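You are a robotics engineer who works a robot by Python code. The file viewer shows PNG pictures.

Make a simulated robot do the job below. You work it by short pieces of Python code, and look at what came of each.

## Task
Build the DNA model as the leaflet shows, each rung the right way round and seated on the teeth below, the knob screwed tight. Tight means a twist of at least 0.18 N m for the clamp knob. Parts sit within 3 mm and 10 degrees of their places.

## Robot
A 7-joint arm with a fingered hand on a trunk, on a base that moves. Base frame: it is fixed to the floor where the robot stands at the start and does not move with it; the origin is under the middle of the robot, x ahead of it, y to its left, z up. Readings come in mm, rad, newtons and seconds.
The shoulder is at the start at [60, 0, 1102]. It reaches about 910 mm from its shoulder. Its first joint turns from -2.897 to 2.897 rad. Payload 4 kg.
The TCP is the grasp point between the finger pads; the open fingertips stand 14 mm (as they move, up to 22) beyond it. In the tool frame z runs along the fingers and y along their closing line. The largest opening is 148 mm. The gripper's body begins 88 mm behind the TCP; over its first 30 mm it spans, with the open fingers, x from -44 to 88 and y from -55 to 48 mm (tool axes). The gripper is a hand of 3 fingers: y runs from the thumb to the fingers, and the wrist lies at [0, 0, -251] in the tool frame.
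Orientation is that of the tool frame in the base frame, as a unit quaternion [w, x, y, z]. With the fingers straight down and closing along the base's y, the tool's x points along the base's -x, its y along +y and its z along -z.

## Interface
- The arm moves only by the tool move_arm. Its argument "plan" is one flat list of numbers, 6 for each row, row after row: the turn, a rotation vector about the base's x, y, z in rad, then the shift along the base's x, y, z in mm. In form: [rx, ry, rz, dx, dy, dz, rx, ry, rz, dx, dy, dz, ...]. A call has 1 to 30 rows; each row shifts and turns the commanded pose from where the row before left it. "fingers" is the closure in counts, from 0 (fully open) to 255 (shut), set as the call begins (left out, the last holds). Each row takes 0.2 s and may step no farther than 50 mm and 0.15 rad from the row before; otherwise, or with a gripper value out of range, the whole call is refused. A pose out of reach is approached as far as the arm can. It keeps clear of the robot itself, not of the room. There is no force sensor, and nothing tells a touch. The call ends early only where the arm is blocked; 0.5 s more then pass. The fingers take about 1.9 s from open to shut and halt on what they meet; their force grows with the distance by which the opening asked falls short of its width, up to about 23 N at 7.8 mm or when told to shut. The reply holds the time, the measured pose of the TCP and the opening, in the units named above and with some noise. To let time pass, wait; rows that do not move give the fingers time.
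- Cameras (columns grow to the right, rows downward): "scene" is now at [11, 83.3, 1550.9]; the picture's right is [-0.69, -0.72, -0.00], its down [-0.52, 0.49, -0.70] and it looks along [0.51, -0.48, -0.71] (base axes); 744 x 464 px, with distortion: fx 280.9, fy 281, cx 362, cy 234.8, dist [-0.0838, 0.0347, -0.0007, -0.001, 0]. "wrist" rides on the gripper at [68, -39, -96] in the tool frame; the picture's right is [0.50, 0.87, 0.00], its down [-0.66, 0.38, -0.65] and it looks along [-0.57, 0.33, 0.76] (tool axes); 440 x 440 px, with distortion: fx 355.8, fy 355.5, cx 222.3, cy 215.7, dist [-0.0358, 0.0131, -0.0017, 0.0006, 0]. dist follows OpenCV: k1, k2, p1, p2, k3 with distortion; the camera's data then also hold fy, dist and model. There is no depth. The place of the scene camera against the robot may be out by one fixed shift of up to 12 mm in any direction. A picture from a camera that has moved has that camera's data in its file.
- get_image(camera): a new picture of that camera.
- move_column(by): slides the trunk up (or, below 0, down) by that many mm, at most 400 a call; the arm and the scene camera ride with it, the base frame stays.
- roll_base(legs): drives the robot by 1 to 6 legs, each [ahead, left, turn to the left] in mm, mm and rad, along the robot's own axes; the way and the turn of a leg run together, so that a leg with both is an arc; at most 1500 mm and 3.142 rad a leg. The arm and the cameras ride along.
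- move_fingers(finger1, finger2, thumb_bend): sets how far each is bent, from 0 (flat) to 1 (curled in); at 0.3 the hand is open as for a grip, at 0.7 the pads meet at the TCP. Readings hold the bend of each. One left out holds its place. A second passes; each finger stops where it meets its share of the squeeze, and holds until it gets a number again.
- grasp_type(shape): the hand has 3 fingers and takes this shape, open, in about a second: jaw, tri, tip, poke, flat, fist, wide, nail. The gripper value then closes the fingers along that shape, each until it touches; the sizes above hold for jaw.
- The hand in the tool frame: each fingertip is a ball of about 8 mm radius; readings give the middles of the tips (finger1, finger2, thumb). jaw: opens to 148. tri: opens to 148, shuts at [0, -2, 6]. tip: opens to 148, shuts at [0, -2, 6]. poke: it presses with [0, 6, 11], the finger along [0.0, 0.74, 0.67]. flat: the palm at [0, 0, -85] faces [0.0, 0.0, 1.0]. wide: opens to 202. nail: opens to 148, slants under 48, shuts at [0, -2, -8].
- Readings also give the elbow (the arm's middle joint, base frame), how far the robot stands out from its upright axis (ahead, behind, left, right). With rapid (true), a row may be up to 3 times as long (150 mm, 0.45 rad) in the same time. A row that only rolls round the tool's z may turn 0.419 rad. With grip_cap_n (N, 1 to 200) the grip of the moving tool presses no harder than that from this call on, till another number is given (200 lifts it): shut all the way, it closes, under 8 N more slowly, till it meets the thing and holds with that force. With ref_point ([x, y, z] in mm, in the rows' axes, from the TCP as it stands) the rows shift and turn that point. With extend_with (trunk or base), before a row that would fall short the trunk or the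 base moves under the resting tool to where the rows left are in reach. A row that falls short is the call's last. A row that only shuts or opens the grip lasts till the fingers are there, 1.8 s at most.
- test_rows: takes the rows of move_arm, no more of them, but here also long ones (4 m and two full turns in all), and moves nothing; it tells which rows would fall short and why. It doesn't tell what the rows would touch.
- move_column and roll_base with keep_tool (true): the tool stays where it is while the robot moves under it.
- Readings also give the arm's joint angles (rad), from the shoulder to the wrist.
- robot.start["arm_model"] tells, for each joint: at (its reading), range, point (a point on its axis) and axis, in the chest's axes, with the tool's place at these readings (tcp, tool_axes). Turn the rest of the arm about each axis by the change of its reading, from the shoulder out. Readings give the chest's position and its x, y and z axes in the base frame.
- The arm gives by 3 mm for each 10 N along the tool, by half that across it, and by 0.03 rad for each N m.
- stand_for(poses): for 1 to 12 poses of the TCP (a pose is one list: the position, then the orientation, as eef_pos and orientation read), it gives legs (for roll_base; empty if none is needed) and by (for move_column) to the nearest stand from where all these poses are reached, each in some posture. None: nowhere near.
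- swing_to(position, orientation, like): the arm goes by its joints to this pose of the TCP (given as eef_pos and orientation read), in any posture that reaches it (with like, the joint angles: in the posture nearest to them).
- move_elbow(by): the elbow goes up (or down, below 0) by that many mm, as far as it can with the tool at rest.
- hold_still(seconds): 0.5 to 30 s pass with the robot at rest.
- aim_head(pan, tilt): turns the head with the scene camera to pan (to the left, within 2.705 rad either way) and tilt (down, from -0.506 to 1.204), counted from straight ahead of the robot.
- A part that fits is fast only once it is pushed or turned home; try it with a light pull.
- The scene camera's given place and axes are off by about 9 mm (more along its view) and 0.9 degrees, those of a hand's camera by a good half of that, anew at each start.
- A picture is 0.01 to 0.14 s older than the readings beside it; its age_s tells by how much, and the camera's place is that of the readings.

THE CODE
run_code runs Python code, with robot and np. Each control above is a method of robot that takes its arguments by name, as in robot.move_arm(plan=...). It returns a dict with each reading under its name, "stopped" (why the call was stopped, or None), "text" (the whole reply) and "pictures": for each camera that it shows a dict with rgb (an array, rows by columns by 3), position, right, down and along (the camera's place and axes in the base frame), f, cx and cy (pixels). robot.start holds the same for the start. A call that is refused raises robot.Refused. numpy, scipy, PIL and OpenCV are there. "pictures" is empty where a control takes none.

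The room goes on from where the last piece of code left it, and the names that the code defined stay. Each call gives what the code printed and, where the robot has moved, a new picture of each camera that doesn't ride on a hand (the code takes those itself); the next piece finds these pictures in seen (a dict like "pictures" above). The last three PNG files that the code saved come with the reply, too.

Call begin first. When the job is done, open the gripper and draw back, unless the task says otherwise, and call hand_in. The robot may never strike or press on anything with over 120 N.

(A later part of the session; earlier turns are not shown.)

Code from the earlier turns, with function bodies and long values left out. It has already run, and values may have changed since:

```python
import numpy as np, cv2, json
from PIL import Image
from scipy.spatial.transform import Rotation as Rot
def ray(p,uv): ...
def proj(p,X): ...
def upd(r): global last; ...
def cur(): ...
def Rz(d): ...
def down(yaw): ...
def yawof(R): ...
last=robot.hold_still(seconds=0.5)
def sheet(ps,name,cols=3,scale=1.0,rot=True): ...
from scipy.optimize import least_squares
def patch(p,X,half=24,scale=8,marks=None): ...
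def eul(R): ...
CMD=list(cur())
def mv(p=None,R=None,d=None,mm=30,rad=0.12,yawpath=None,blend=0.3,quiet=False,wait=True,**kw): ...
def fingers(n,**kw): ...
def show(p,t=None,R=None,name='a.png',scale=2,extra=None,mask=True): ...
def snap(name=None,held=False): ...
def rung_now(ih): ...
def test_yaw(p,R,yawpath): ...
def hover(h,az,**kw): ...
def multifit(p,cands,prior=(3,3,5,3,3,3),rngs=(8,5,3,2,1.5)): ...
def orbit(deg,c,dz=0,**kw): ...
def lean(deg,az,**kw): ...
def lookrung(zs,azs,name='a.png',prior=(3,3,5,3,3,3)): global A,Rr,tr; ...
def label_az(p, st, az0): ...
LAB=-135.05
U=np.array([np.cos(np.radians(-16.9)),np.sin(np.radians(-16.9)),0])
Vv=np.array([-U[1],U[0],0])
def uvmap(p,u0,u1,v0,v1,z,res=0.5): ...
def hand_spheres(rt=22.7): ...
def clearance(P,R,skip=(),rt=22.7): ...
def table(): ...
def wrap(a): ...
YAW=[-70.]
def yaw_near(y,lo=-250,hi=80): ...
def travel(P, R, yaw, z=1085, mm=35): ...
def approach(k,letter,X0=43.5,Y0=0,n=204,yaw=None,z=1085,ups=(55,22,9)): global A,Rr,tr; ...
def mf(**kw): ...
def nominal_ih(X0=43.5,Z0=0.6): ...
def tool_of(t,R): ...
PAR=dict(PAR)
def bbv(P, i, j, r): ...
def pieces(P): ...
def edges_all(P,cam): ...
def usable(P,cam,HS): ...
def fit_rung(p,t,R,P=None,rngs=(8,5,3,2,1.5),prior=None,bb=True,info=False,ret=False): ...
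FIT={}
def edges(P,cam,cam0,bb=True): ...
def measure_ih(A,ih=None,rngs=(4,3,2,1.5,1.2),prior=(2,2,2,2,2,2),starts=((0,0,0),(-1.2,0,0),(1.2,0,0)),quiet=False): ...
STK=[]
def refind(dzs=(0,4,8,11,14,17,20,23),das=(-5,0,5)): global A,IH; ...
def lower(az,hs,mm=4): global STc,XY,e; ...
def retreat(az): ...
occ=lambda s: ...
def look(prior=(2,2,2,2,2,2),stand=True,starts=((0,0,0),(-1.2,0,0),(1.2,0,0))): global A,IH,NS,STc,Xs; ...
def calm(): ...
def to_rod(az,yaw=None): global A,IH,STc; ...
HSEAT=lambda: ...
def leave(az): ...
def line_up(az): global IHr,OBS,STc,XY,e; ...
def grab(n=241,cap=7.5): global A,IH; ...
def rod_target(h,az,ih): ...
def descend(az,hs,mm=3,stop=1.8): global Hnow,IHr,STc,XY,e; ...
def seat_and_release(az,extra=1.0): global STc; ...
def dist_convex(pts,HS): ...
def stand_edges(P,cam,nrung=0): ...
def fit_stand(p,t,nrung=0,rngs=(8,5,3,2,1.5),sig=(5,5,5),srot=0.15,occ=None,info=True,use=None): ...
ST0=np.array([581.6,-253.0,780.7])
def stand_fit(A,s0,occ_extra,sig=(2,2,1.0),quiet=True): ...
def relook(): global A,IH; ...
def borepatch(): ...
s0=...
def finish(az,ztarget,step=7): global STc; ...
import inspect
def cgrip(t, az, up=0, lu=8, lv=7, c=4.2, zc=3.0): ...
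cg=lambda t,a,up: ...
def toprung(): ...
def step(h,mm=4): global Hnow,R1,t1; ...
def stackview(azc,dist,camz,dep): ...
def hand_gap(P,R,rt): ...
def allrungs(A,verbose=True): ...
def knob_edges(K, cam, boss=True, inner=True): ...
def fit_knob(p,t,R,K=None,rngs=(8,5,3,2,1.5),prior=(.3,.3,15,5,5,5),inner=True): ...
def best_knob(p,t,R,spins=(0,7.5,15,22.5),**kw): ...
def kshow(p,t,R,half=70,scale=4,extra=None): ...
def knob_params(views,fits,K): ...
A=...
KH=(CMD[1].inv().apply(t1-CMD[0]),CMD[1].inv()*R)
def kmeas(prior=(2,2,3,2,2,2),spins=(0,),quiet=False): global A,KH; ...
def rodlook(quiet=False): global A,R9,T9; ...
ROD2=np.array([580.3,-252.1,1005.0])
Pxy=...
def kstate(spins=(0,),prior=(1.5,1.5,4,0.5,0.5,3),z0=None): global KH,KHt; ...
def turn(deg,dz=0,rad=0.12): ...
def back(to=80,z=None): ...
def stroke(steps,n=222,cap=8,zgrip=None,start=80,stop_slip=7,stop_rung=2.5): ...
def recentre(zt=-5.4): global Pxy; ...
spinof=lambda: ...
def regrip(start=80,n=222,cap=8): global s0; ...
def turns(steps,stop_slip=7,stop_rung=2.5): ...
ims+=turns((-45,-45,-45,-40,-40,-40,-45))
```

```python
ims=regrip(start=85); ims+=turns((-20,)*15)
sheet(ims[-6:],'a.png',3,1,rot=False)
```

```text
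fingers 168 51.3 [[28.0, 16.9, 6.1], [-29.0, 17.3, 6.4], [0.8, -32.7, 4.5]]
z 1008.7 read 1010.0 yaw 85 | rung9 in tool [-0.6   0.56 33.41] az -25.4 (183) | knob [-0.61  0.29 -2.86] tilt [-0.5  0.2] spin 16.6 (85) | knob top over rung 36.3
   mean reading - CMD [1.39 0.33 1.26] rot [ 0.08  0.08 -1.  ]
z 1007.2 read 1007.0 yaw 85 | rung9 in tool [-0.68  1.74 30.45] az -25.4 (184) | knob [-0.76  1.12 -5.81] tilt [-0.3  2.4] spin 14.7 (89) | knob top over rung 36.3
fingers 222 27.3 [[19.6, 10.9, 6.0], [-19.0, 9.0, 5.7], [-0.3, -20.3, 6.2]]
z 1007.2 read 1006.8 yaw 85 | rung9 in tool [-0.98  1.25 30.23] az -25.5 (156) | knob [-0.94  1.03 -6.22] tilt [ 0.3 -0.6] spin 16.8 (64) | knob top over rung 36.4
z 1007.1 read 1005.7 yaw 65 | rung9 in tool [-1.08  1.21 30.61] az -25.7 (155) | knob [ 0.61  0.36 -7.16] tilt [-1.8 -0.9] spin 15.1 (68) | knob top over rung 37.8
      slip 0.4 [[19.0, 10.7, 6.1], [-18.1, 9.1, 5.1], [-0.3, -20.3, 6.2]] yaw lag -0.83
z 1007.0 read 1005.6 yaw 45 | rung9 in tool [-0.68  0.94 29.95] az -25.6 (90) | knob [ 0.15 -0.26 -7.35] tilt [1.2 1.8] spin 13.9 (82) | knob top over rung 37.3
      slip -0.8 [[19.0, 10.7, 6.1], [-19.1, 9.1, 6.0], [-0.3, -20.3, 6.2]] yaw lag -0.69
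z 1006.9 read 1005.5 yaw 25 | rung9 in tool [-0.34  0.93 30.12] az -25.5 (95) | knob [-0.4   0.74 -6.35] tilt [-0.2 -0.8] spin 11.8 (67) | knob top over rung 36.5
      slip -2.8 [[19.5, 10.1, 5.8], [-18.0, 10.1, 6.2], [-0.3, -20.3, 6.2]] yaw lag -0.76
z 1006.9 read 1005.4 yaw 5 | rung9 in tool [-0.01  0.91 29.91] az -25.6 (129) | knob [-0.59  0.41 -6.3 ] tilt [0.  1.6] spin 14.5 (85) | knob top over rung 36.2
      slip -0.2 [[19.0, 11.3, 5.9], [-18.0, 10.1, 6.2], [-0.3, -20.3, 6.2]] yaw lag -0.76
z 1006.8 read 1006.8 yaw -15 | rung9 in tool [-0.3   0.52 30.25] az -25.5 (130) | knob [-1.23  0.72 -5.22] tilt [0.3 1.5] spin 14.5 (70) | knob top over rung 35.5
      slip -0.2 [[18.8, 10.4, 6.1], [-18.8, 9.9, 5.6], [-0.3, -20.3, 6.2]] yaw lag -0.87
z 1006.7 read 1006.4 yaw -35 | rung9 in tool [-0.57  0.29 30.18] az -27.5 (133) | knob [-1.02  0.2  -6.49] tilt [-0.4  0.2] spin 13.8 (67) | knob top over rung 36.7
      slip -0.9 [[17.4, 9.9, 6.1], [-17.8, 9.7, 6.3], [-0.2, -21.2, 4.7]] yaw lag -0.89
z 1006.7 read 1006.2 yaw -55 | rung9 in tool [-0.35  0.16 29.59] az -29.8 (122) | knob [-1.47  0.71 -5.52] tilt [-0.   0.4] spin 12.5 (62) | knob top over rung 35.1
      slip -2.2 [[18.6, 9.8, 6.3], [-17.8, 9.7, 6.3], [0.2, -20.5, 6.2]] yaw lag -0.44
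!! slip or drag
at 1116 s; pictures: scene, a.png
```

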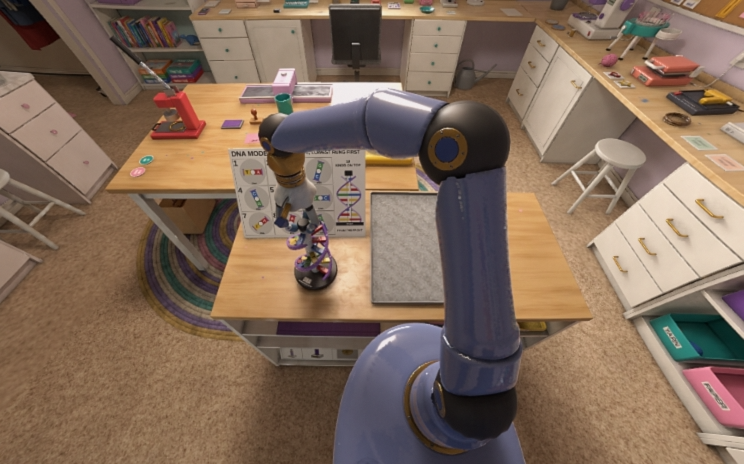

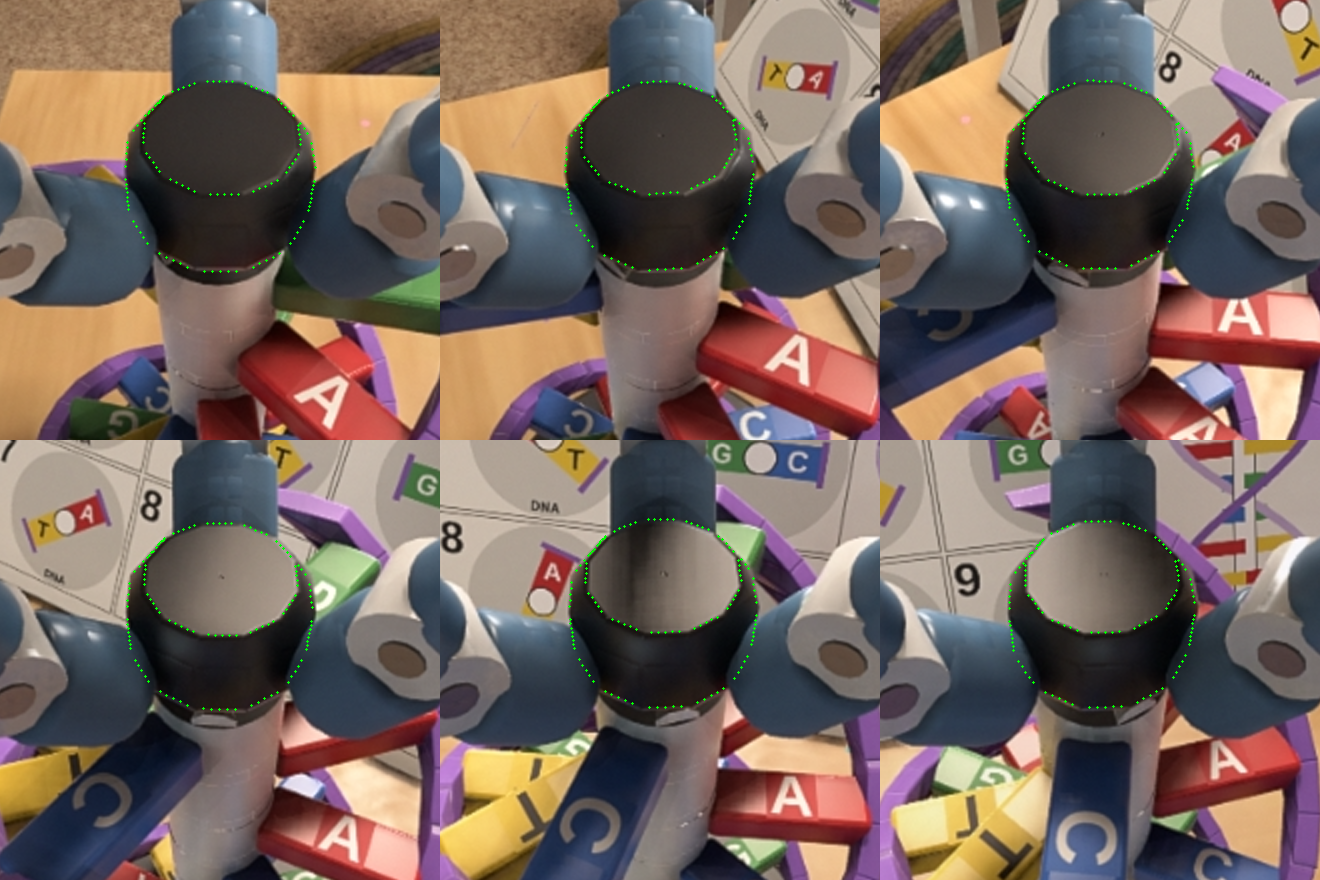

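```python
c=rodlook()
for i,(z,a) in list(enumerate(STK))[::-1]:
    b=None
    for da in (0,-3,-6):
        cc=dict(c); m=c['mask'].copy()
        for j in range(i+1,9):
            for Pc in pieces(PAR):
                q=proj(c,T9+[0,0,STK[j][0]-STK[8][0]]+Rz(STK[j][1]-3).apply(Pc)); cv2.fillConvexPoly(m,cv2.convexHull(np.round(q).astype(np.int32)),int(m.max()))
        cc['mask']=m
        try: t1,R1=fit_rung(cc,T9+[0,0,z-STK[8][0]],Rz(a+da),prior=[.3,.3,3,.7,.7,.7],rngs=(4,3,2,1.5,1.2))
        except Exception as ex: continue
        if b is None or FIT['good']>b[0]: b=(FIT['good'],FIT['n'],t1,R1)
    if b: print(i+1,b[2],'az err',round((eul(b[3])[0]-0.7-LAB-36*i+90)%180-90,1),b[:2])
show(A,name='a.png',mask=False)
SN=seen['scene']; 
Image.fromarray(np.rot90(patch(SN,ST0+[0,0,20],half=40,scale=10),2).copy()).save('b.png')
```

```text
rung9 [ 581.55 -252.04  977.02] [-29.84  -0.13   0.14] 121 178 in tool [-0.37  0.18 29.66]
9 [ 581.55 -252.03  977.02] az err -3.5 (128, 171)
8 [ 581.68 -252.07  955.05] az err -2.4 (100, 125)
7 [ 581.89 -252.5   933.27] az err -3.3 (154, 177)
6 [ 581.99 -252.28  910.95] az err -3.0 (115, 141)
5 [ 581.78 -251.59  890.3 ] az err -1.8 (28, 31)
4 [ 581.57 -252.    868.68] az err -0.7 (3, 6)
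3 [ 582.33 -252.68  845.75] az err -1.8 (36, 40)
2 [ 581.66 -252.29  824.73] az err -4.0 (13, 15)
1 [ 581.23 -252.47  803.18] az err -4.1 (5, 5)
at 1116 s; pictures: a.png, b.png
```

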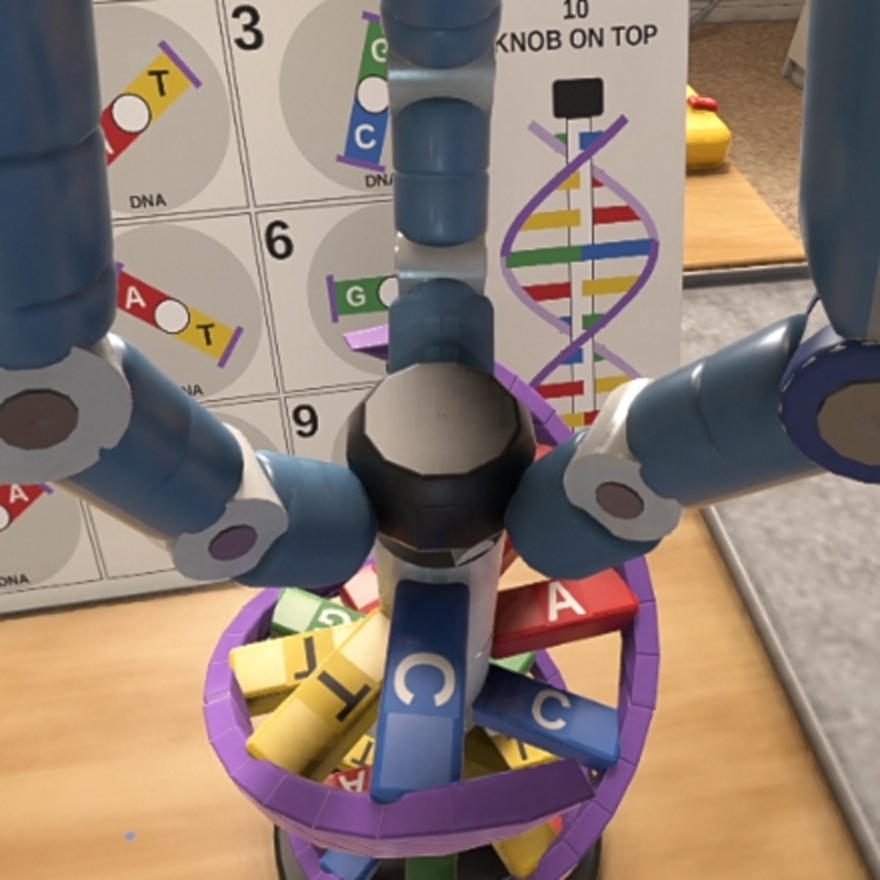

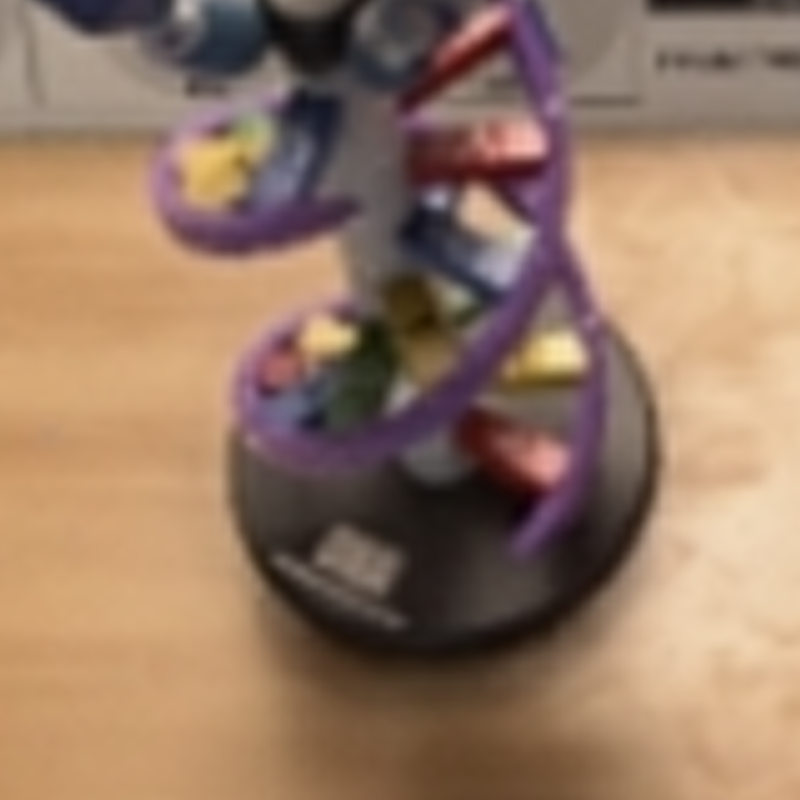

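```python
SREF=seen['scene']; Pk=CMD[0].copy()
fingers(168); A=snap(); kstate(spins=(0,10,20))
mv(d=[0,0,40],mm=8,quiet=True,blend=0); mv([CMD[0][0],CMD[0][1],1085],mm=20)
P,R=stackview(-45,170,1130,52); print(P,hand_gap(P,R,50),P+R.apply([0,0,-251]))
travel(P,R,-75); fingers(100); mv(P,R,mm=20); calm()
A=snap(); V2=A; NS,s,X=stand_fit(A,ST0,[]); print(NS,s,label_az(A['c'],s,LAB),label_az(A['c'],s,LAB-3))
o=allrungs(A); show(A['c'],name='a.png',extra=X,scale=3,mask=False)
```

```text
fingers 168 50.4 [[28.8, 16.3, 6.6], [-29.0, 16.0, 4.7], [0.6, -33.9, 6.0]]
z 1006.7 read 1006.2 yaw -55 | rung9 in tool [-0.35 -0.23 29.39] az -29.9 (132) | knob [-1.11  0.02 -6.2 ] tilt [-0.  -0.3] spin 13.1 (92) | knob top over rung 35.6
at [ 581.2 -253.4 1082.5] err [ 0.01 -1.57 -2.5 ] rot [ 0.21  0.15 -0.54] q [-0.079, 0.555, 0.878, 1.445, -0.426, 1.34, 0.087] open 50.4
[ 513.23 -184.94 1030.23] -8.0 [ 522.03 -193.76 1280.92]
at [ 513.4 -186.9 1084.5] err [ 0.17 -1.96 -0.5 ] rot [ 0.08 -0.   -0.78] q [-0.211, 0.454, 0.845, 1.567, -0.295, 1.278, 0.548] open 50.4
fingers 100 88.6 [[44.6, 25.9, 5.7], [-45.5, 26.1, 6.3], [-0.3, -51.7, 5.9]]
at [ 515.9 -184.8 1030.6] err [2.67 0.14 0.37] rot [-0.01  0.07 -0.69] q [-0.222, 0.52, 0.831, 1.658, -0.358, 1.147, 0.592] open 88.6
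38 [ 580.46 -252.41  780.99] None None
1 [ 580.66 -252.77  802.5 ] az err -2.1 168 239
2 [ 580.21 -252.67  823.97] az err -3.1 164 267
3 [ 580.86 -252.51  844.64] az err -1.6 161 255
4 [ 580.21 -252.09  867.48] az err -1.0 178 238
5 [ 580.86 -253.35  889.83] az err -0.5 121 210
6 [ 580.3  -251.95  911.69] az err -2.6 178 240
7 [ 580.4  -252.47  933.29] az err -3.1 204 271
8 [ 580.78 -252.52  954.39] az err -1.9 177 222
9 [ 581.08 -255.11  976.44] az err -0.1 115 174
at 1126 s; pictures: scene, a.png
```

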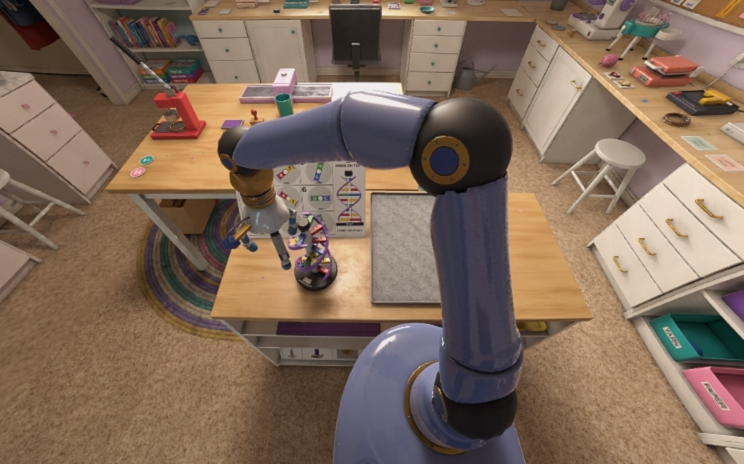

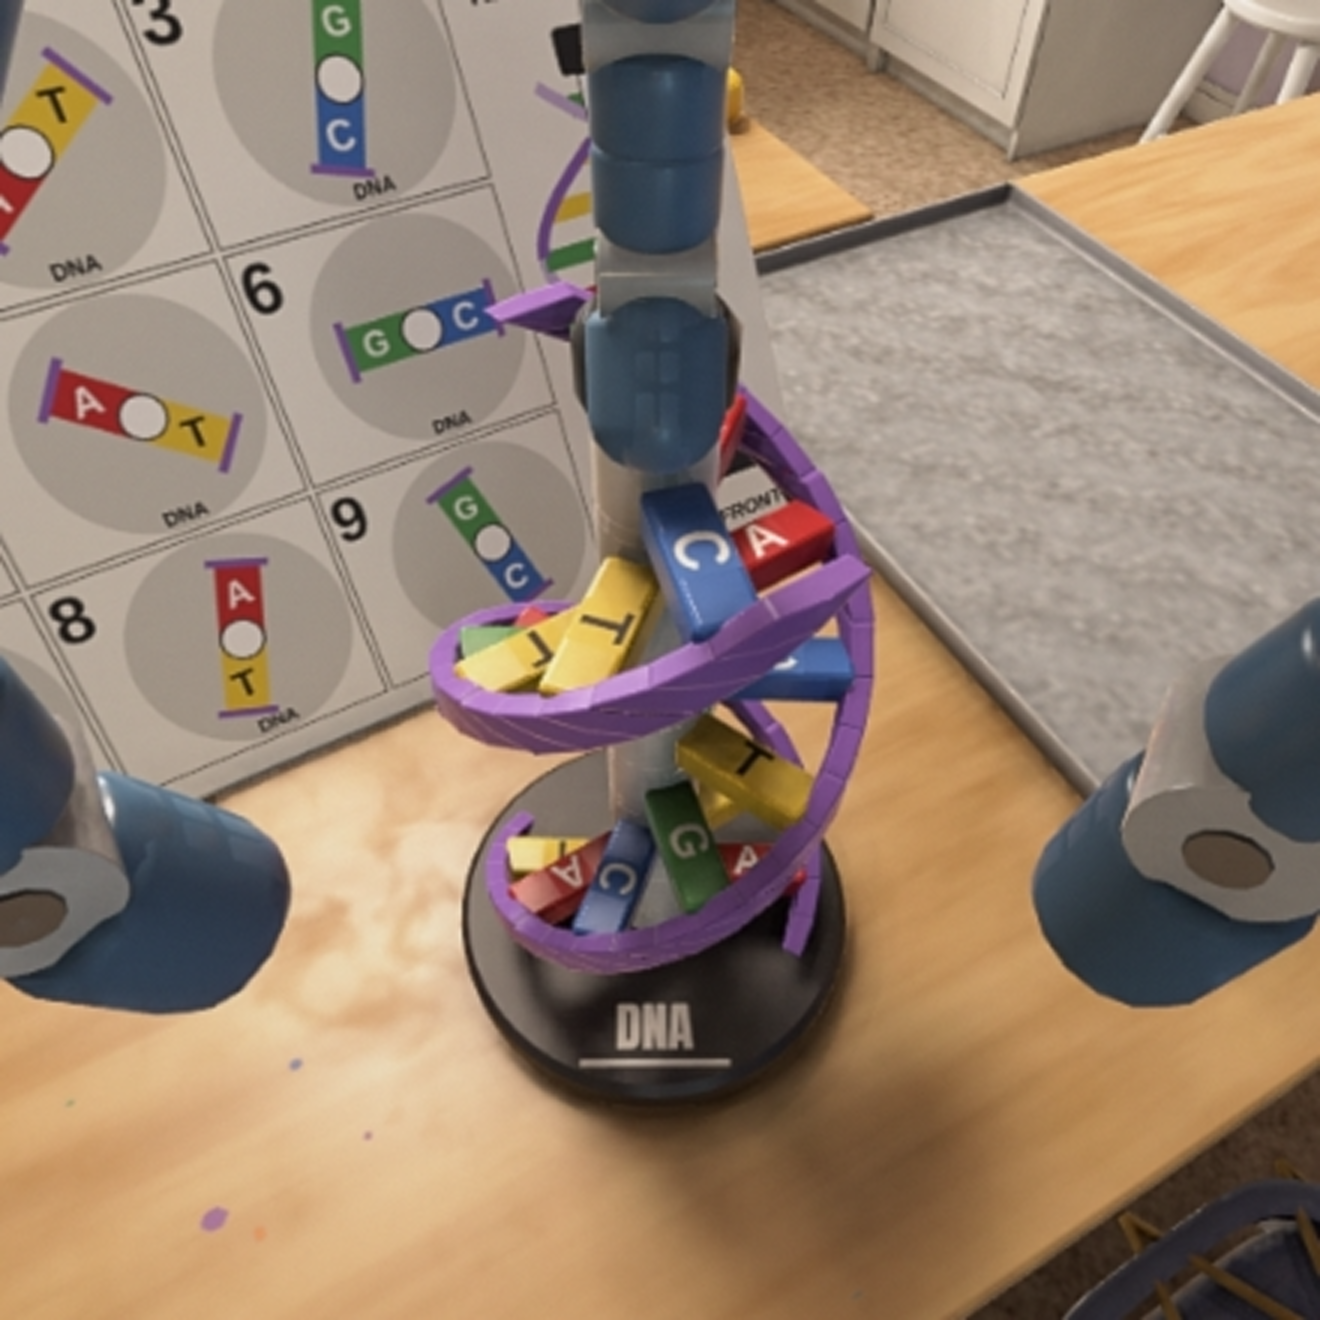

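```python
def label_line(p,st,az0):
    res=0.15; xs=np.arange(-32,32,res); ys=np.arange(-66,-51,res)
    Xg,Yg=np.meshgrid(xs,ys); W=st+Rz(az0).apply(np.c_[Xg.ravel(),Yg.ravel(),0*Xg.ravel()])
    uv=proj(p,W).reshape(*Xg.shape,2).astype(np.float32)
    g=cv2.remap(p['rgb'],uv[...,0],uv[...,1],cv2.INTER_LINEAR).min(2).astype(float)
    ok=(np.hypot(Xg,Yg)<63.5)&(Yg<-53.5); th=0.6*g[ok].max()
    w=np.clip(g-th,0,None)*ok; cols=(abs(xs)<21)&(w.sum(0)>0)
    yc=(w*Yg).sum(0)[cols]/w.sum(0)[cols]; k,b=np.polyfit(xs[cols],yc,1); return round(az0+np.degrees(np.arctan(k)),2)
print('label',label_line(V2['c'],s,LAB),'(camera yaw lag -0.7)')
def label_shift():
    S=robot.get_image(camera='scene')['pictures']['scene']
    a=cv2.resize(cv2.cvtColor(SREF['rgb'][268:292,296:324],cv2.COLOR_RGB2GRAY),None,fx=10,fy=10,interpolation=cv2.INTER_CUBIC)
    b=cv2.resize(cv2.cvtColor(S['rgb'][268:292,296:324],cv2.COLOR_RGB2GRAY),None,fx=10,fy=10,interpolation=cv2.INTER_CUBIC)
    r=cv2.matchTemplate(b,a[70:190,50:210],cv2.TM_CCOEFF_NORMED); _,mx,_,loc=cv2.minMaxLoc(r)
    return (loc[0]-50)/10,(loc[1]-70)/10,round(mx,2)
# resync the bookkeeping of the heading
CMD[1]=Rz(-0.7)*CMD[1]
mv([CMD[0][0],CMD[0][1],1085],mm=20,quiet=True); fingers(168)
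y=20+ (13.1-15)   # keep the fingers on flats: knob spin was 13.1 at yaw -55.7
print(label_shift())
travel(np.r_[Pk[:2],1085],down(5),5); mv(np.r_[Pk[:2],1030],down(5),mm=15,quiet=True,blend=0); calm(); c=rodlook()
Pxy=T9[:2]-down(5).apply([-0.6,0.5,0])[:2]
mv(np.r_[Pxy,T9[2]+30.4],down(5),mm=5,quiet=True,blend=0); calm(); im=kstate(spins=(0,7.5,15,22.5),z0=-5.5); Image.fromarray(im).save('a.png'); print(label_shift())
```

```text
label -135.22 (camera yaw lag -0.7)
fingers 168 51.0 [[29.4, 16.5, 6.2], [-29.4, 16.3, 6.4], [-0.1, -33.3, 5.7]]
(0.0, 0.1, 1.0)
at [ 581.2 -252.3 1086. ] err [ 0.01 -0.47  1.  ] rot [-0.11 -0.12  0.39] q [0.026, 0.648, 1.105, 1.443, -0.581, 1.401, -0.867] open 51.0
 rung9 [ 583.02 -250.93  976.32] [-30.9    0.23  -0.07] 194 246 in tool [-1.9   0.75 53.68]
z 1006.7 read 1006.5 yaw 5 | rung9 in tool [ 0.8  -0.22 28.9 ] az -30.9 (136) | knob [ 0.4  -0.9  -7.14] tilt [0.1 1. ] spin 14.5 (90) | knob top over rung 36.0
(0.0, 0.0, 1.0)
at 1137 s; pictures: scene, a.png
```

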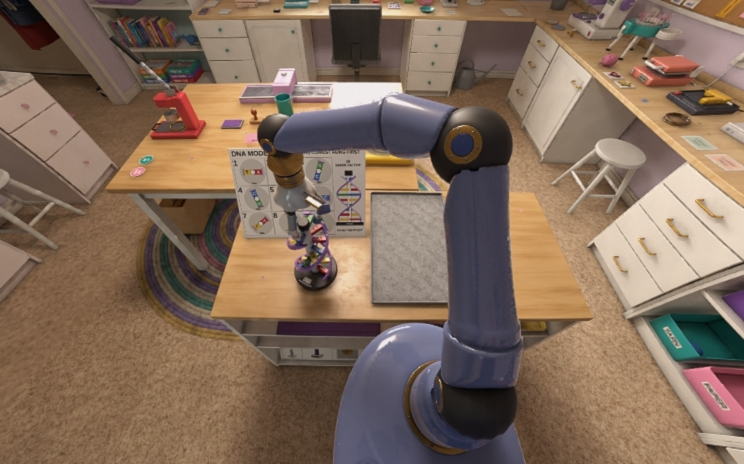

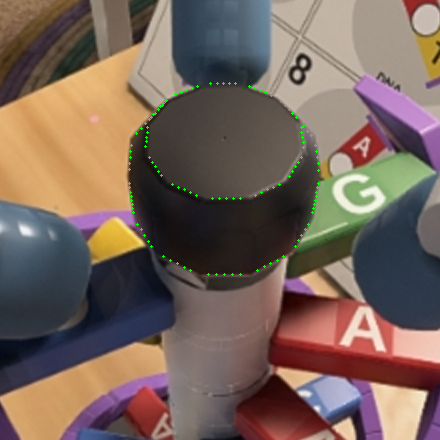

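```python
recentre(-5.8); s0=spinof(); fingers(222,grip_cap_n=8); calm(); kstate(spins=(0,10,20))
def tighten(n,d=-12,stop_slip=8,az_stop=-34.0):
    global slip,sprev
    ims=[]
    for i in range(n):
        turn(d,0,rad=0.06); ims.append(kstate(spins=(0,10,20))); s=spinof(); slip+=(s-sprev+15)%30-15; sprev=s; ls=label_shift()
        print('      slip',round(slip,1),'label',ls,'tips az',np.degrees([np.arctan2(t[1],t[0]) for t in last['fingertips']]).round(0),'yaw lag',round(wrap(yawof(cur()[1])-YAW[0]),2))
        if abs(slip)>stop_slip or eul(R9)[0]<az_stop or np.hypot(*ls[:2])>0.7: print('!! stop'); break
    sheet(ims[-6:],'a.png',3,1,rot=False)
slip=0; sprev=s0
tighten(8)
```

```text
mean reading - CMD [ 0.73  0.18 -0.22] rot [-0.11 -0.12  0.39]
z 1007.5 read 1007.7 yaw 5 | rung9 in tool [-0.26  0.19 30.45] az -31.0 (136) | knob [-0.54 -0.53 -5.78] tilt [0.1 0.8] spin 14.3 (91) | knob top over rung 36.2
fingers 222 30.0 [[19.1, 10.6, 4.9], [-17.9, 9.8, 4.1], [-0.2, -22.2, 5.0]]
z 1007.5 read 1007.4 yaw 5 | rung9 in tool [-0.12  0.21 30.14] az -31.0 (124) | knob [-0.52 -0.43 -5.95] tilt [0.4 1.6] spin 14.2 (79) | knob top over rung 36.1
z 1007.5 read 1007.3 yaw -7 | rung9 in tool [-0.2  -1.05 29.68] az -27.6 (54) | knob [-1.49 -0.37 -5.06] tilt [1.8 1.6] spin 10.0 (57) | knob top over rung 34.7
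      slip -4.3 label (0.0, 0.0, 1.0) tips az [ 28. 151. -91.] yaw lag 0.58
z 1007.5 read 1007.6 yaw -19 | rung9 in tool [-0.7  -0.19 30.22] az -27.2 (54) | knob [-0.96 -0.47 -5.01] tilt [2.1 1. ] spin 13.4 (58) | knob top over rung 35.2
      slip -0.9 label (0.0, 0.1, 1.0) tips az [ 28. 151. -91.] yaw lag 0.58
z 1007.5 read 1006.5 yaw -31 | rung9 in tool [-0.36  0.34 30.64] az -26.9 (48) | knob [-1.64  0.47 -4.14] tilt [1.  1.1] spin 9.2 (72) | knob top over rung 34.8
      slip -5.1 label (0.0, 0.1, 1.0) tips az [ 27. 152. -89.] yaw lag 0.51
z 1007.5 read 1008.3 yaw -43 | rung9 in tool [ 0.51 -0.93 29.9 ] az -25.5 (39) | knob [-1.    0.02 -4.4 ] tilt [1.7 0.6] spin 11.3 (62) | knob top over rung 34.3
      slip -3.0 label (-0.3, 0.3, 0.99) tips az [ 27. 152. -90.] yaw lag 0.69
z 1007.5 read 1007.9 yaw -55 | rung9 in tool [ 0.03 -2.16 30.57] az -26.3 (34) | knob [-1.29 -0.05 -4.29] tilt [0.5 0.6] spin 8.2 (71) | knob top over rung 34.9
      slip -6.1 label (-0.3, 0.3, 0.99) tips az [ 30. 150. -90.] yaw lag 0.59
z 1007.5 read 1009.0 yaw -67 | rung9 in tool [ 0.61 -0.63 30.5 ] az -25.3 (54) | knob [-1.51  0.17 -3.41] tilt [1.  0.2] spin 9.6 (78) | knob top over rung 33.9
      slip -4.7 label (-1.4, 0.0, 0.98) tips az [ 30. 150. -90.] yaw lag 0.67
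!! stop
at 1157 s; pictures: scene, a.png
```

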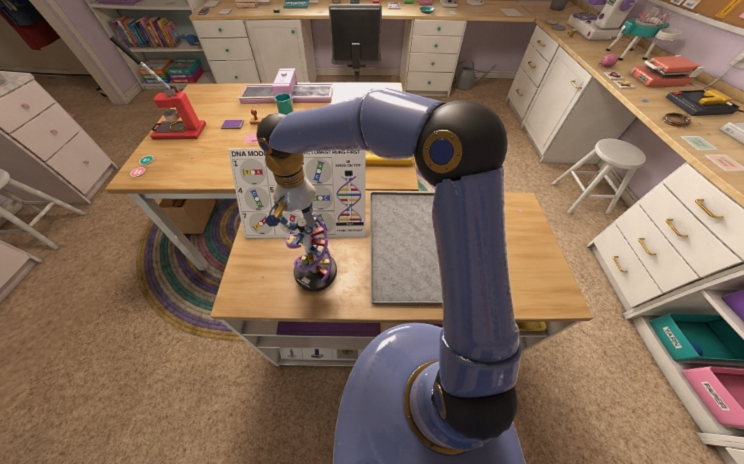

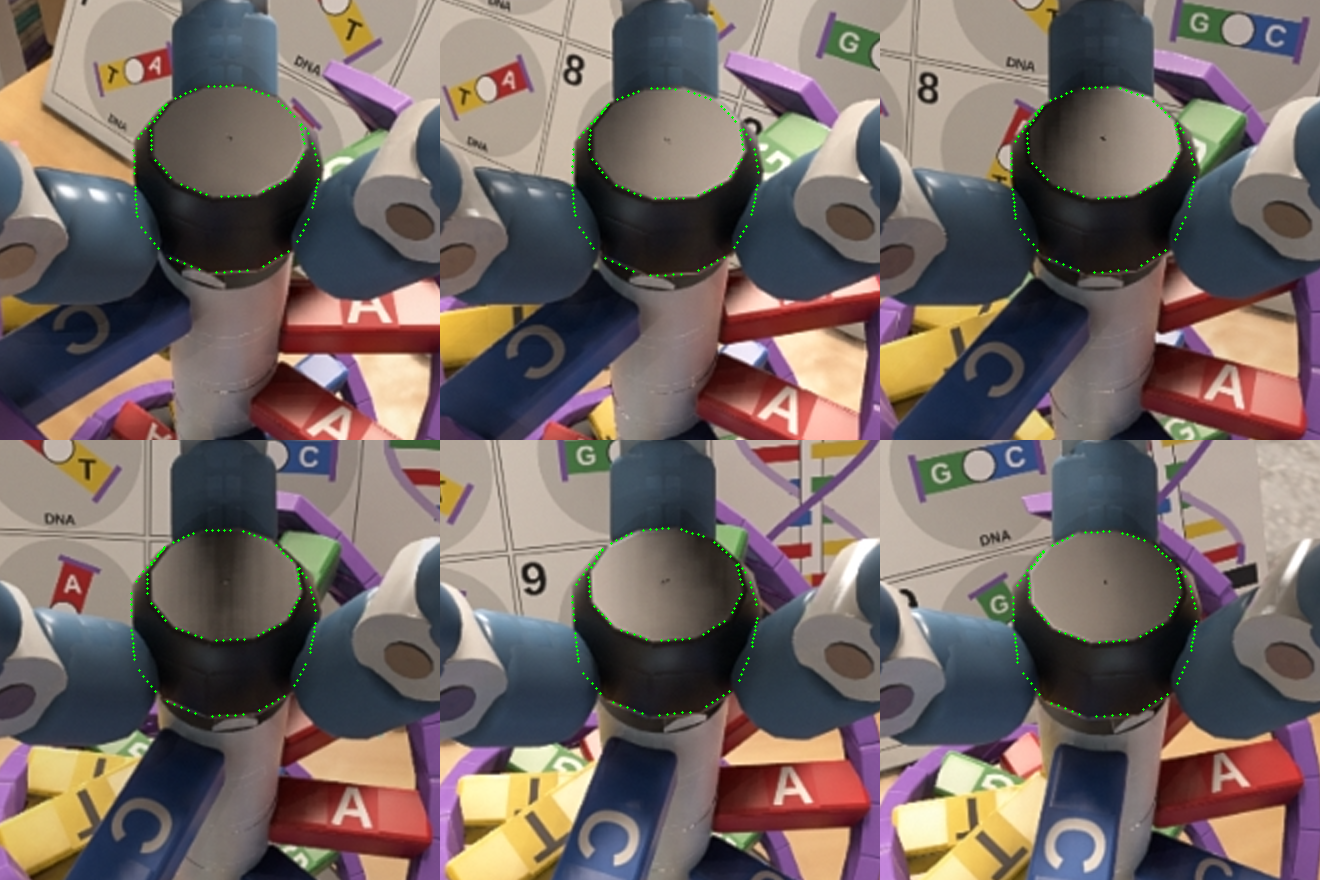

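```python
AZ9=[-31.0]
def rodlook(quiet=False,das=(2,0,-3,-6,-9)):
    global A,T9,R9
    A=snap(held=False); c=dict(A['c']); m=c['mask'].copy()
    q=proj(c,CMD[0]+CMD[1].apply([[17.5*np.cos(a),17.5*np.sin(a),z] for a in np.arange(0,6.3,0.3) for z in(-5,14)]))
    cv2.fillConvexPoly(m,cv2.convexHull(np.round(q).astype(np.int32)),int(m.max())); c['mask']=m
    b=None; t0=np.r_[CMD[0][:2],977.0] if np.hypot(*(CMD[0]-ROD2)[:2])<10 else np.r_[ROD2[:2],977.0]
    for da in das:
        t,R=fit_rung(c,t0,Rz(AZ9[0]+da),prior=[.3,.3,3,3,3,1],rngs=(6,4,3,2,1.5))
        if b is None or FIT['good']>b[0]: b=(FIT['good'],FIT['n'],t,R)
    FIT['good'],FIT['n'],T9,R9=b
    if b[0]>85: AZ9[0]=eul(R9)[0]
    if not quiet: print(' rung9',T9,eul(R9),FIT['good'],FIT['n'],'in tool',CMD[1].inv().apply(T9-CMD[0]))
    return c
c=rodlook(das=(0,-3,-6,-9,-12,-15,-18,-22)); show(c,T9,R9,'a.png')
SN=seen['scene']
Image.fromarray(np.hstack([np.rot90(patch(S_,ST0+[0,0,20],half=40,scale=10),2) for S_ in (SREF,SN)])).save('b.png')
```

```text
rung9 [ 581.32 -252.33  976.46] [-45.58  -0.06  -0.14] 117 178 in tool [ 0.3  -0.45 31.08]
at 1157 s; pictures: a.png, b.png
```

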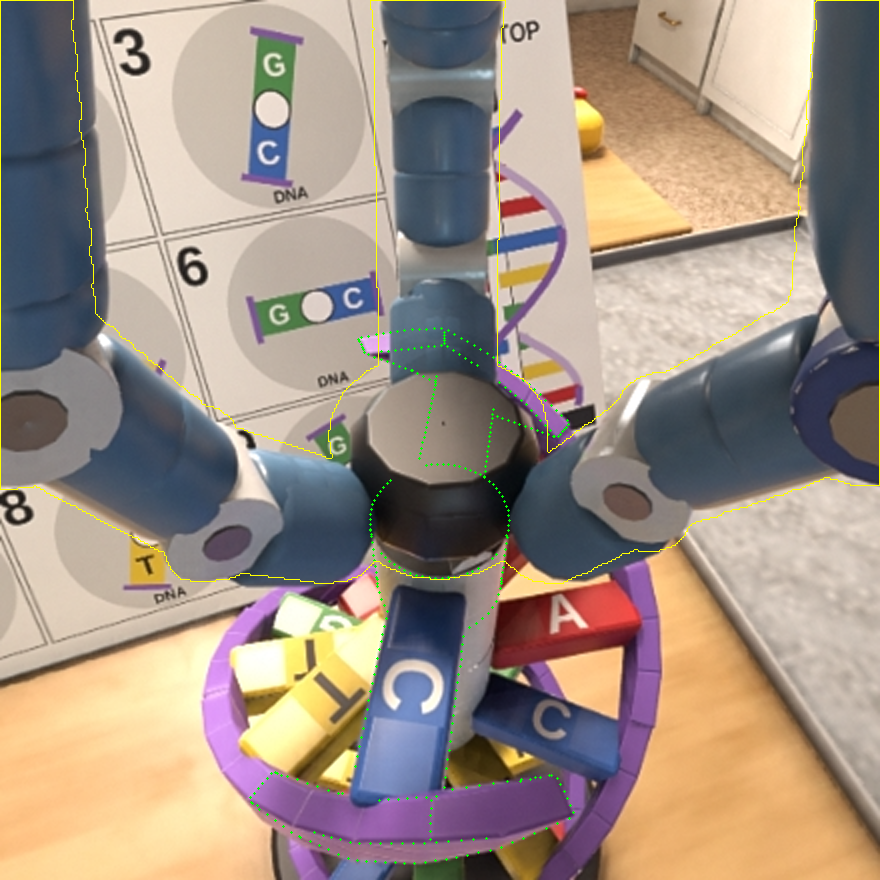

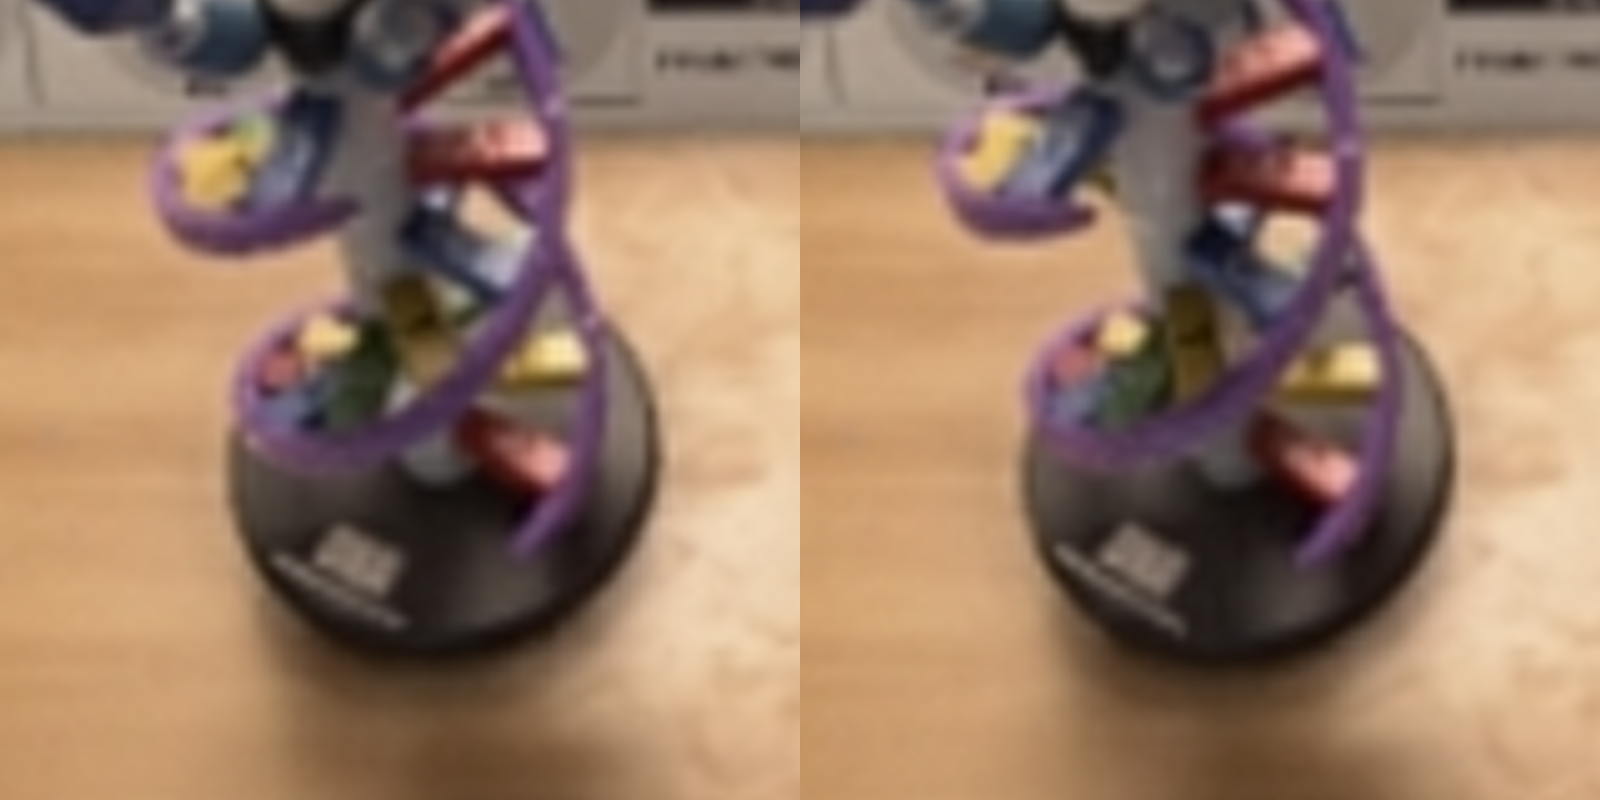

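```python
def scene_pts(c,uv):
    # rough depth for background points: leaflet, table, else floor
    D=np.array([ray(c,*u) for u in uv]) if False else None
    K=np.array([[c.get('fx',c.get('f')),0,c['cx']],[0,c.get('fy',c.get('f')),c['cy']],[0,0,1.]])
    n=cv2.undistortPoints(uv.reshape(-1,1,2).astype(np.float64),K,np.array(c['dist'],float)).reshape(-1,2)
    D=n[:,:1]*c['right']+n[:,1:]*c['down']+c['along']; o=np.array(c['position'])
    nl=0.866*U-np.array([0,0,0.5]); s=((755*U+[0,0,763.5]-o)@nl)/(D@nl); X=o+s[:,None]*D
    leaf=(s>0)&(X@Vv>-238)&(X@Vv<190)&(X[:,2]>763)&(X[:,2]<1041)
    s2=(764-o[2])/D[:,2]; X2=o+s2[:,None]*D; tab=(s2>0)&(X2@U>490)&(X2@U<1000)&(X2@Vv>-850)&(X2@Vv<200)
    s3=np.clip((0-o[2])/np.minimum(D[:,2],-1e-3),0,3000); X3=o+s3[:,None]*D
    return np.where(leaf[:,None],X,np.where(tab[:,None],X2,X3)),leaf,tab
def cam_motion(a,b):
    c=a['c']; m=(a['mask']>0)|(b['mask']>0); m=m.astype(np.uint8)
    q=proj(c,np.array([[ROD2[0]+60*np.cos(t),ROD2[1]+60*np.sin(t),z] for t in np.arange(0,6.3,0.2) for z in(990,)]+[[ROD2[0]+72*np.cos(t),ROD2[1]+72*np.sin(t),765] for t in np.arange(0,6.3,0.2)]+[[*ROD2[:2],1025]]))
    cv2.fillConvexPoly(m,cv2.convexHull(np.round(q).astype(np.int32)),1); m=cv2.dilate(m,np.ones((21,21),np.uint8))
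    ga,gb=[cv2.cvtColor(x['rgb'],cv2.COLOR_RGB2GRAY) for x in(a,b)]
    p=cv2.goodFeaturesToTrack(ga,500,0.004,5,mask=(1-m)*255)
    p2,st,_=cv2.calcOpticalFlowPyrLK(ga,gb,p,None,winSize=(15,15),maxLevel=3); k=st.ravel()>0; p,p2=p[k,0],p2[k,0]
    X,lf,tb=scene_pts(c,p); P0=a['cmd'][0]
    def f(x):
        Xn=P0+Rot.from_rotvec(np.radians(x[:3])).inv().apply(X-P0-x[3:]); return np.r_[(proj(c,Xn)-proj(c,X)-(p2-p)).ravel()/0.1,x[3:]/3]
    o=least_squares(f,np.zeros(6),loss='soft_l1'); cov=np.linalg.inv(o.jac.T@o.jac)
    print('   hand moved: rot deg',o.x[:3].round(3),'+-',np.sqrt(np.diag(cov))[2].round(3),'mm',o.x[3:].round(2),'pts',len(p),lf.sum(),tb.sum(),'res',np.median(abs(o.fun)).round(2)/10,'-> torque',round(-np.radians(o.x[2])/0.03,3))
    return o.x
Ha=snap(); qa=np.array(last['joint angles']); Hb=snap(); cam_motion(Ha,Hb)
upd(robot.move_fingers(finger1=0.55,finger2=0.55,thumb_bend=0.55)); calm(); Hc=snap(); cam_motion(Hb,Hc); print(np.array(last['joint angles'])-qa,last['opening'],last['fingertips'])
im=kstate(spins=(0,10,20)); print(label_shift())
```

```text
hand moved: rot deg [-0.01 -0.01  0.  ] +- 0.002 mm [-0.1   0.03 -0.01] pts 287 127 96 res 0.044 -> torque -0.002
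   hand moved: rot deg [-0.01 -0.07 -0.14] +- 0.003 mm [ 0.12 -0.3   1.2 ] pts 244 121 57 res 0.152 -> torque 0.082
[-0. -0.  0. -0.  0.  0.  0.] 46.6 [[31.1, 16.8, 5.8], [-30.9, 17.7, 5.8], [-0.8, -35.5, 6.0]]
z 1007.5 read 1008.2 yaw -67 | rung9 in tool [ 1.48 -0.94 31.72] az -45.4 (119) | knob [ 0.22 -0.63 -2.95] tilt [-0.  0.] spin 11.2 (84) | knob top over rung 34.7
(-1.4, 0.1, 0.98)
at 1159 s; pictures: scene
```

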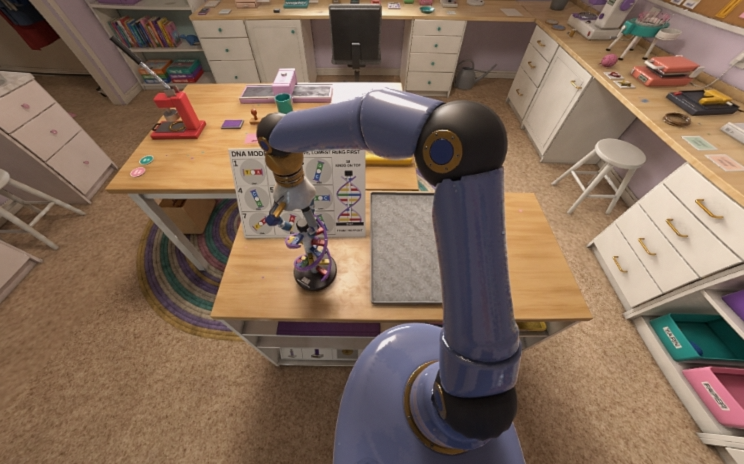

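```python
def centre(zt=-5.0,spin_to=14.5):
    # open hand: put the knob on the axis, fingers on the flats
    global Pxy
    kstate(spins=(0,10,20),z0=zt)
    d=CMD[1].apply((KH[0]-[-0.7,0.1,zt])*[0.7,0.7,1]); Pxy=CMD[0][:2]+d[:2]
    dy=(spin_to-spinof()+15)%30-15; YAW[0]+=dy
    mv(np.r_[Pxy,CMD[0][2]+d[2]],down(YAW[0]),mm=3,blend=0,quiet=True); calm()
    return kstate(spins=(0,10,20),z0=zt)
def release_measure(pics):
    upd(robot.move_fingers(finger1=0.55,finger2=0.55,thumb_bend=0.55)); calm(); Hc=snap()
    out=[]
    for p in pics:
        x=cam_motion(p,Hc); out.append((-np.radians(x[2])/0.03,-x[5]/0.3))
    print('   torque (cw +), press N:',np.round(out,2).tolist())
    return out
fingers(168); centre(-4.5); print('abs knob angle',(YAW[0]-spinof())%30)
fingers(228,grip_cap_n=14); calm()
mv(d=[0,0,-3.5],mm=2,blend=0,quiet=True); calm(); i0=kstate(spins=(0,10,20)); P0_=A
y=YAW[0]-12; mv(None,down(y),yawpath=-12,rad=0.12,blend=0,quiet=True,wait=False); YAW[0]=y
pics=[snap()]; upd(robot.hold_still(seconds=0.5)); pics.append(snap()); upd(robot.hold_still(seconds=1.5)); i1=kstate(spins=(0,10,20)); pics.append(A)
release_measure(pics); i2=kstate(spins=(0,10,20)); print('abs knob angle',(YAW[0]-spinof())%30,label_shift())
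sheet([i0,i1,i2],'a.png',3,1,rot=False)
```

```text
fingers 168 50.6 [[29.0, 17.4, 5.6], [-29.2, 16.8, 6.2], [-0.2, -33.1, 5.9]]
z 1007.5 read 1008.2 yaw -67 | rung9 in tool [ 1.52 -0.96 31.72] az -45.4 (127) | knob [ 0.19 -0.63 -2.87] tilt [ 0.  -0.1] spin 11.6 (85) | knob top over rung 34.6
z 1005.9 read 1007.2 yaw -64 | rung9 in tool [ 2.18 -0.4  29.64] az -45.0 (120) | knob [ 0.61  0.18 -4.52] tilt [ 0.8 -0.3] spin 12.1 (93) | knob top over rung 34.2
abs knob angle 13.837432012232455
fingers 228 29.3 [[19.1, 10.8, 5.7], [-16.9, 10.3, 4.6], [0.6, -20.8, 4.3]]
z 1002.4 read 1004.6 yaw -64 | rung9 in tool [ 1.01  0.12 28.16] az -45.3 (121) | knob [-0.69  0.89 -6.23] tilt [0.8 0.2] spin 12.3 (78) | knob top over rung 34.4
z 1002.4 read 1004.6 yaw -76 | rung9 in tool [ 0.98 -0.27 28.05] az -47.3 (140) | knob [-0.96  0.48 -5.82] tilt [-0.  -1.3] spin 11.5 (68) | knob top over rung 33.9
   hand moved: rot deg [ 0.04  0.19 -0.11] +- 0.009 mm [ 0.9   0.88 -0.44] pts 220 66 82 res 0.917 -> torque 0.063
   hand moved: rot deg [ 0.07  1.39 -0.43] +- 0.023 mm [ 9.13 -2.69 -0.34] pts 212 62 83 res 4.09 -> torque 0.252
   hand moved: rot deg [ 0.02  0.02 -0.08] +- 0.004 mm [ 0.53  0.56 -1.29] pts 248 70 104 res 0.135 -> torque 0.044
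   torque (cw +), press N: [[0.06, 1.47], [0.25, 1.14], [0.04, 4.29]]
z 1002.4 read 1003.0 yaw -76 | rung9 in tool [ 0.26 -0.79 26.82] az -47.4 (145) | knob [-1.06 -0.23 -7.96] tilt [ 0.3 -0.3] spin 10.1 (86) | knob top over rung 34.8
abs knob angle 3.85998019986161 (-1.4, 0.1, 0.98)
at 1170 s; pictures: scene, a.png
```

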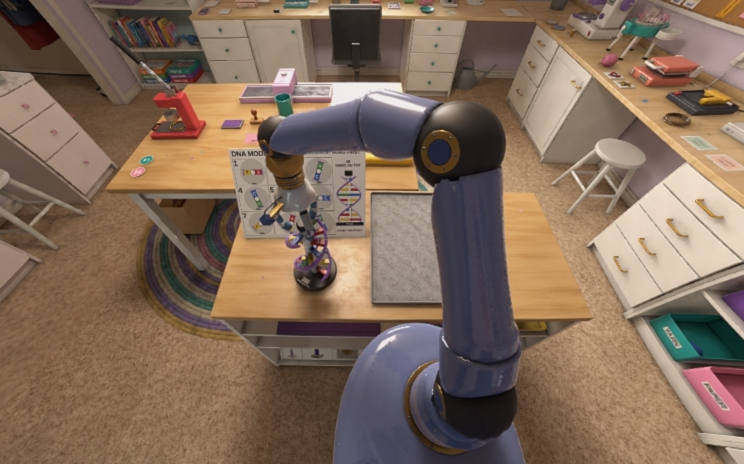

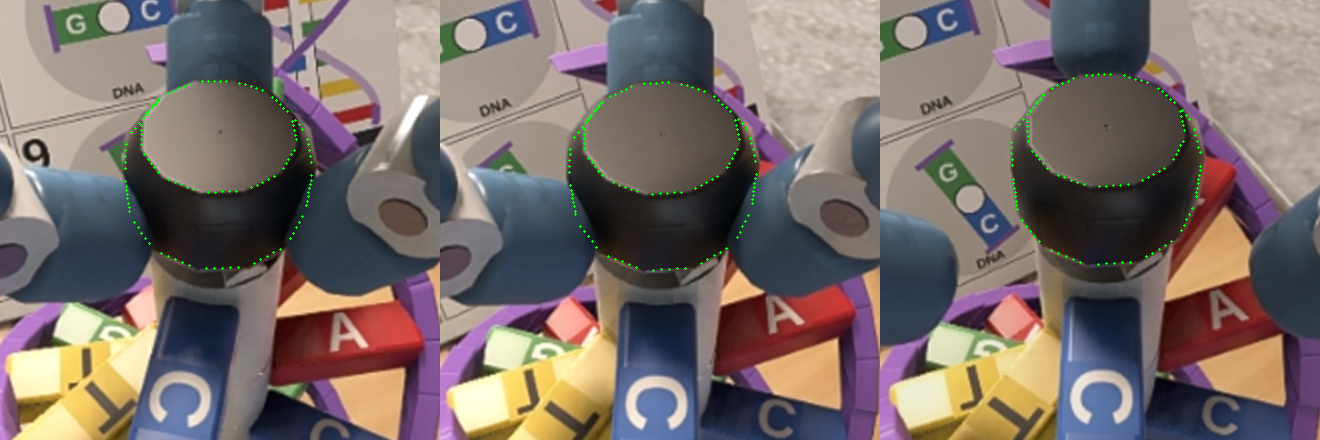

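```python
def norm_gray(rgb):
    g=np.log(cv2.cvtColor(rgb,cv2.COLOR_RGB2GRAY).astype(np.float32)+8); g=cv2.GaussianBlur(g,(0,0),0.8)-cv2.GaussianBlur(g,(0,0),5)
    return np.clip(128+g*250,0,255).astype(np.uint8)
src=inspect.getsource(cam_motion).replace("cv2.cvtColor(x['rgb'],cv2.COLOR_RGB2GRAY)","norm_gray(x['rgb'])").replace("maxLevel=3","maxLevel=1")
exec(src)
for p in pics: cam_motion(p,A); print(p['rgb'].mean(),p.get('age_s'))
print(A['rgb'].mean())
sheet([np.rot90(p['rgb'],2) for p in pics+[A]],'a.png',4,1,rot=False)
```

```text
hand moved: rot deg [ 0.01 -0.02 -0.1 ] +- 0.003 mm [ 0.35  1.23 -0.98] pts 183 64 74 res 0.057999999999999996 -> torque 0.06
122.36346246556474 0.023
   hand moved: rot deg [ 0.02 -0.01 -0.09] +- 0.003 mm [ 0.34  0.81 -1.2 ] pts 234 74 106 res 0.063 -> torque 0.052
117.48735709366392 0.033
   hand moved: rot deg [ 0.02  0.   -0.07] +- 0.003 mm [ 0.4   0.71 -1.22] pts 236 74 101 res 0.065 -> torque 0.042
129.2443629476584 0.032
125.52403064738292
at 1170 s; pictures: a.png
```

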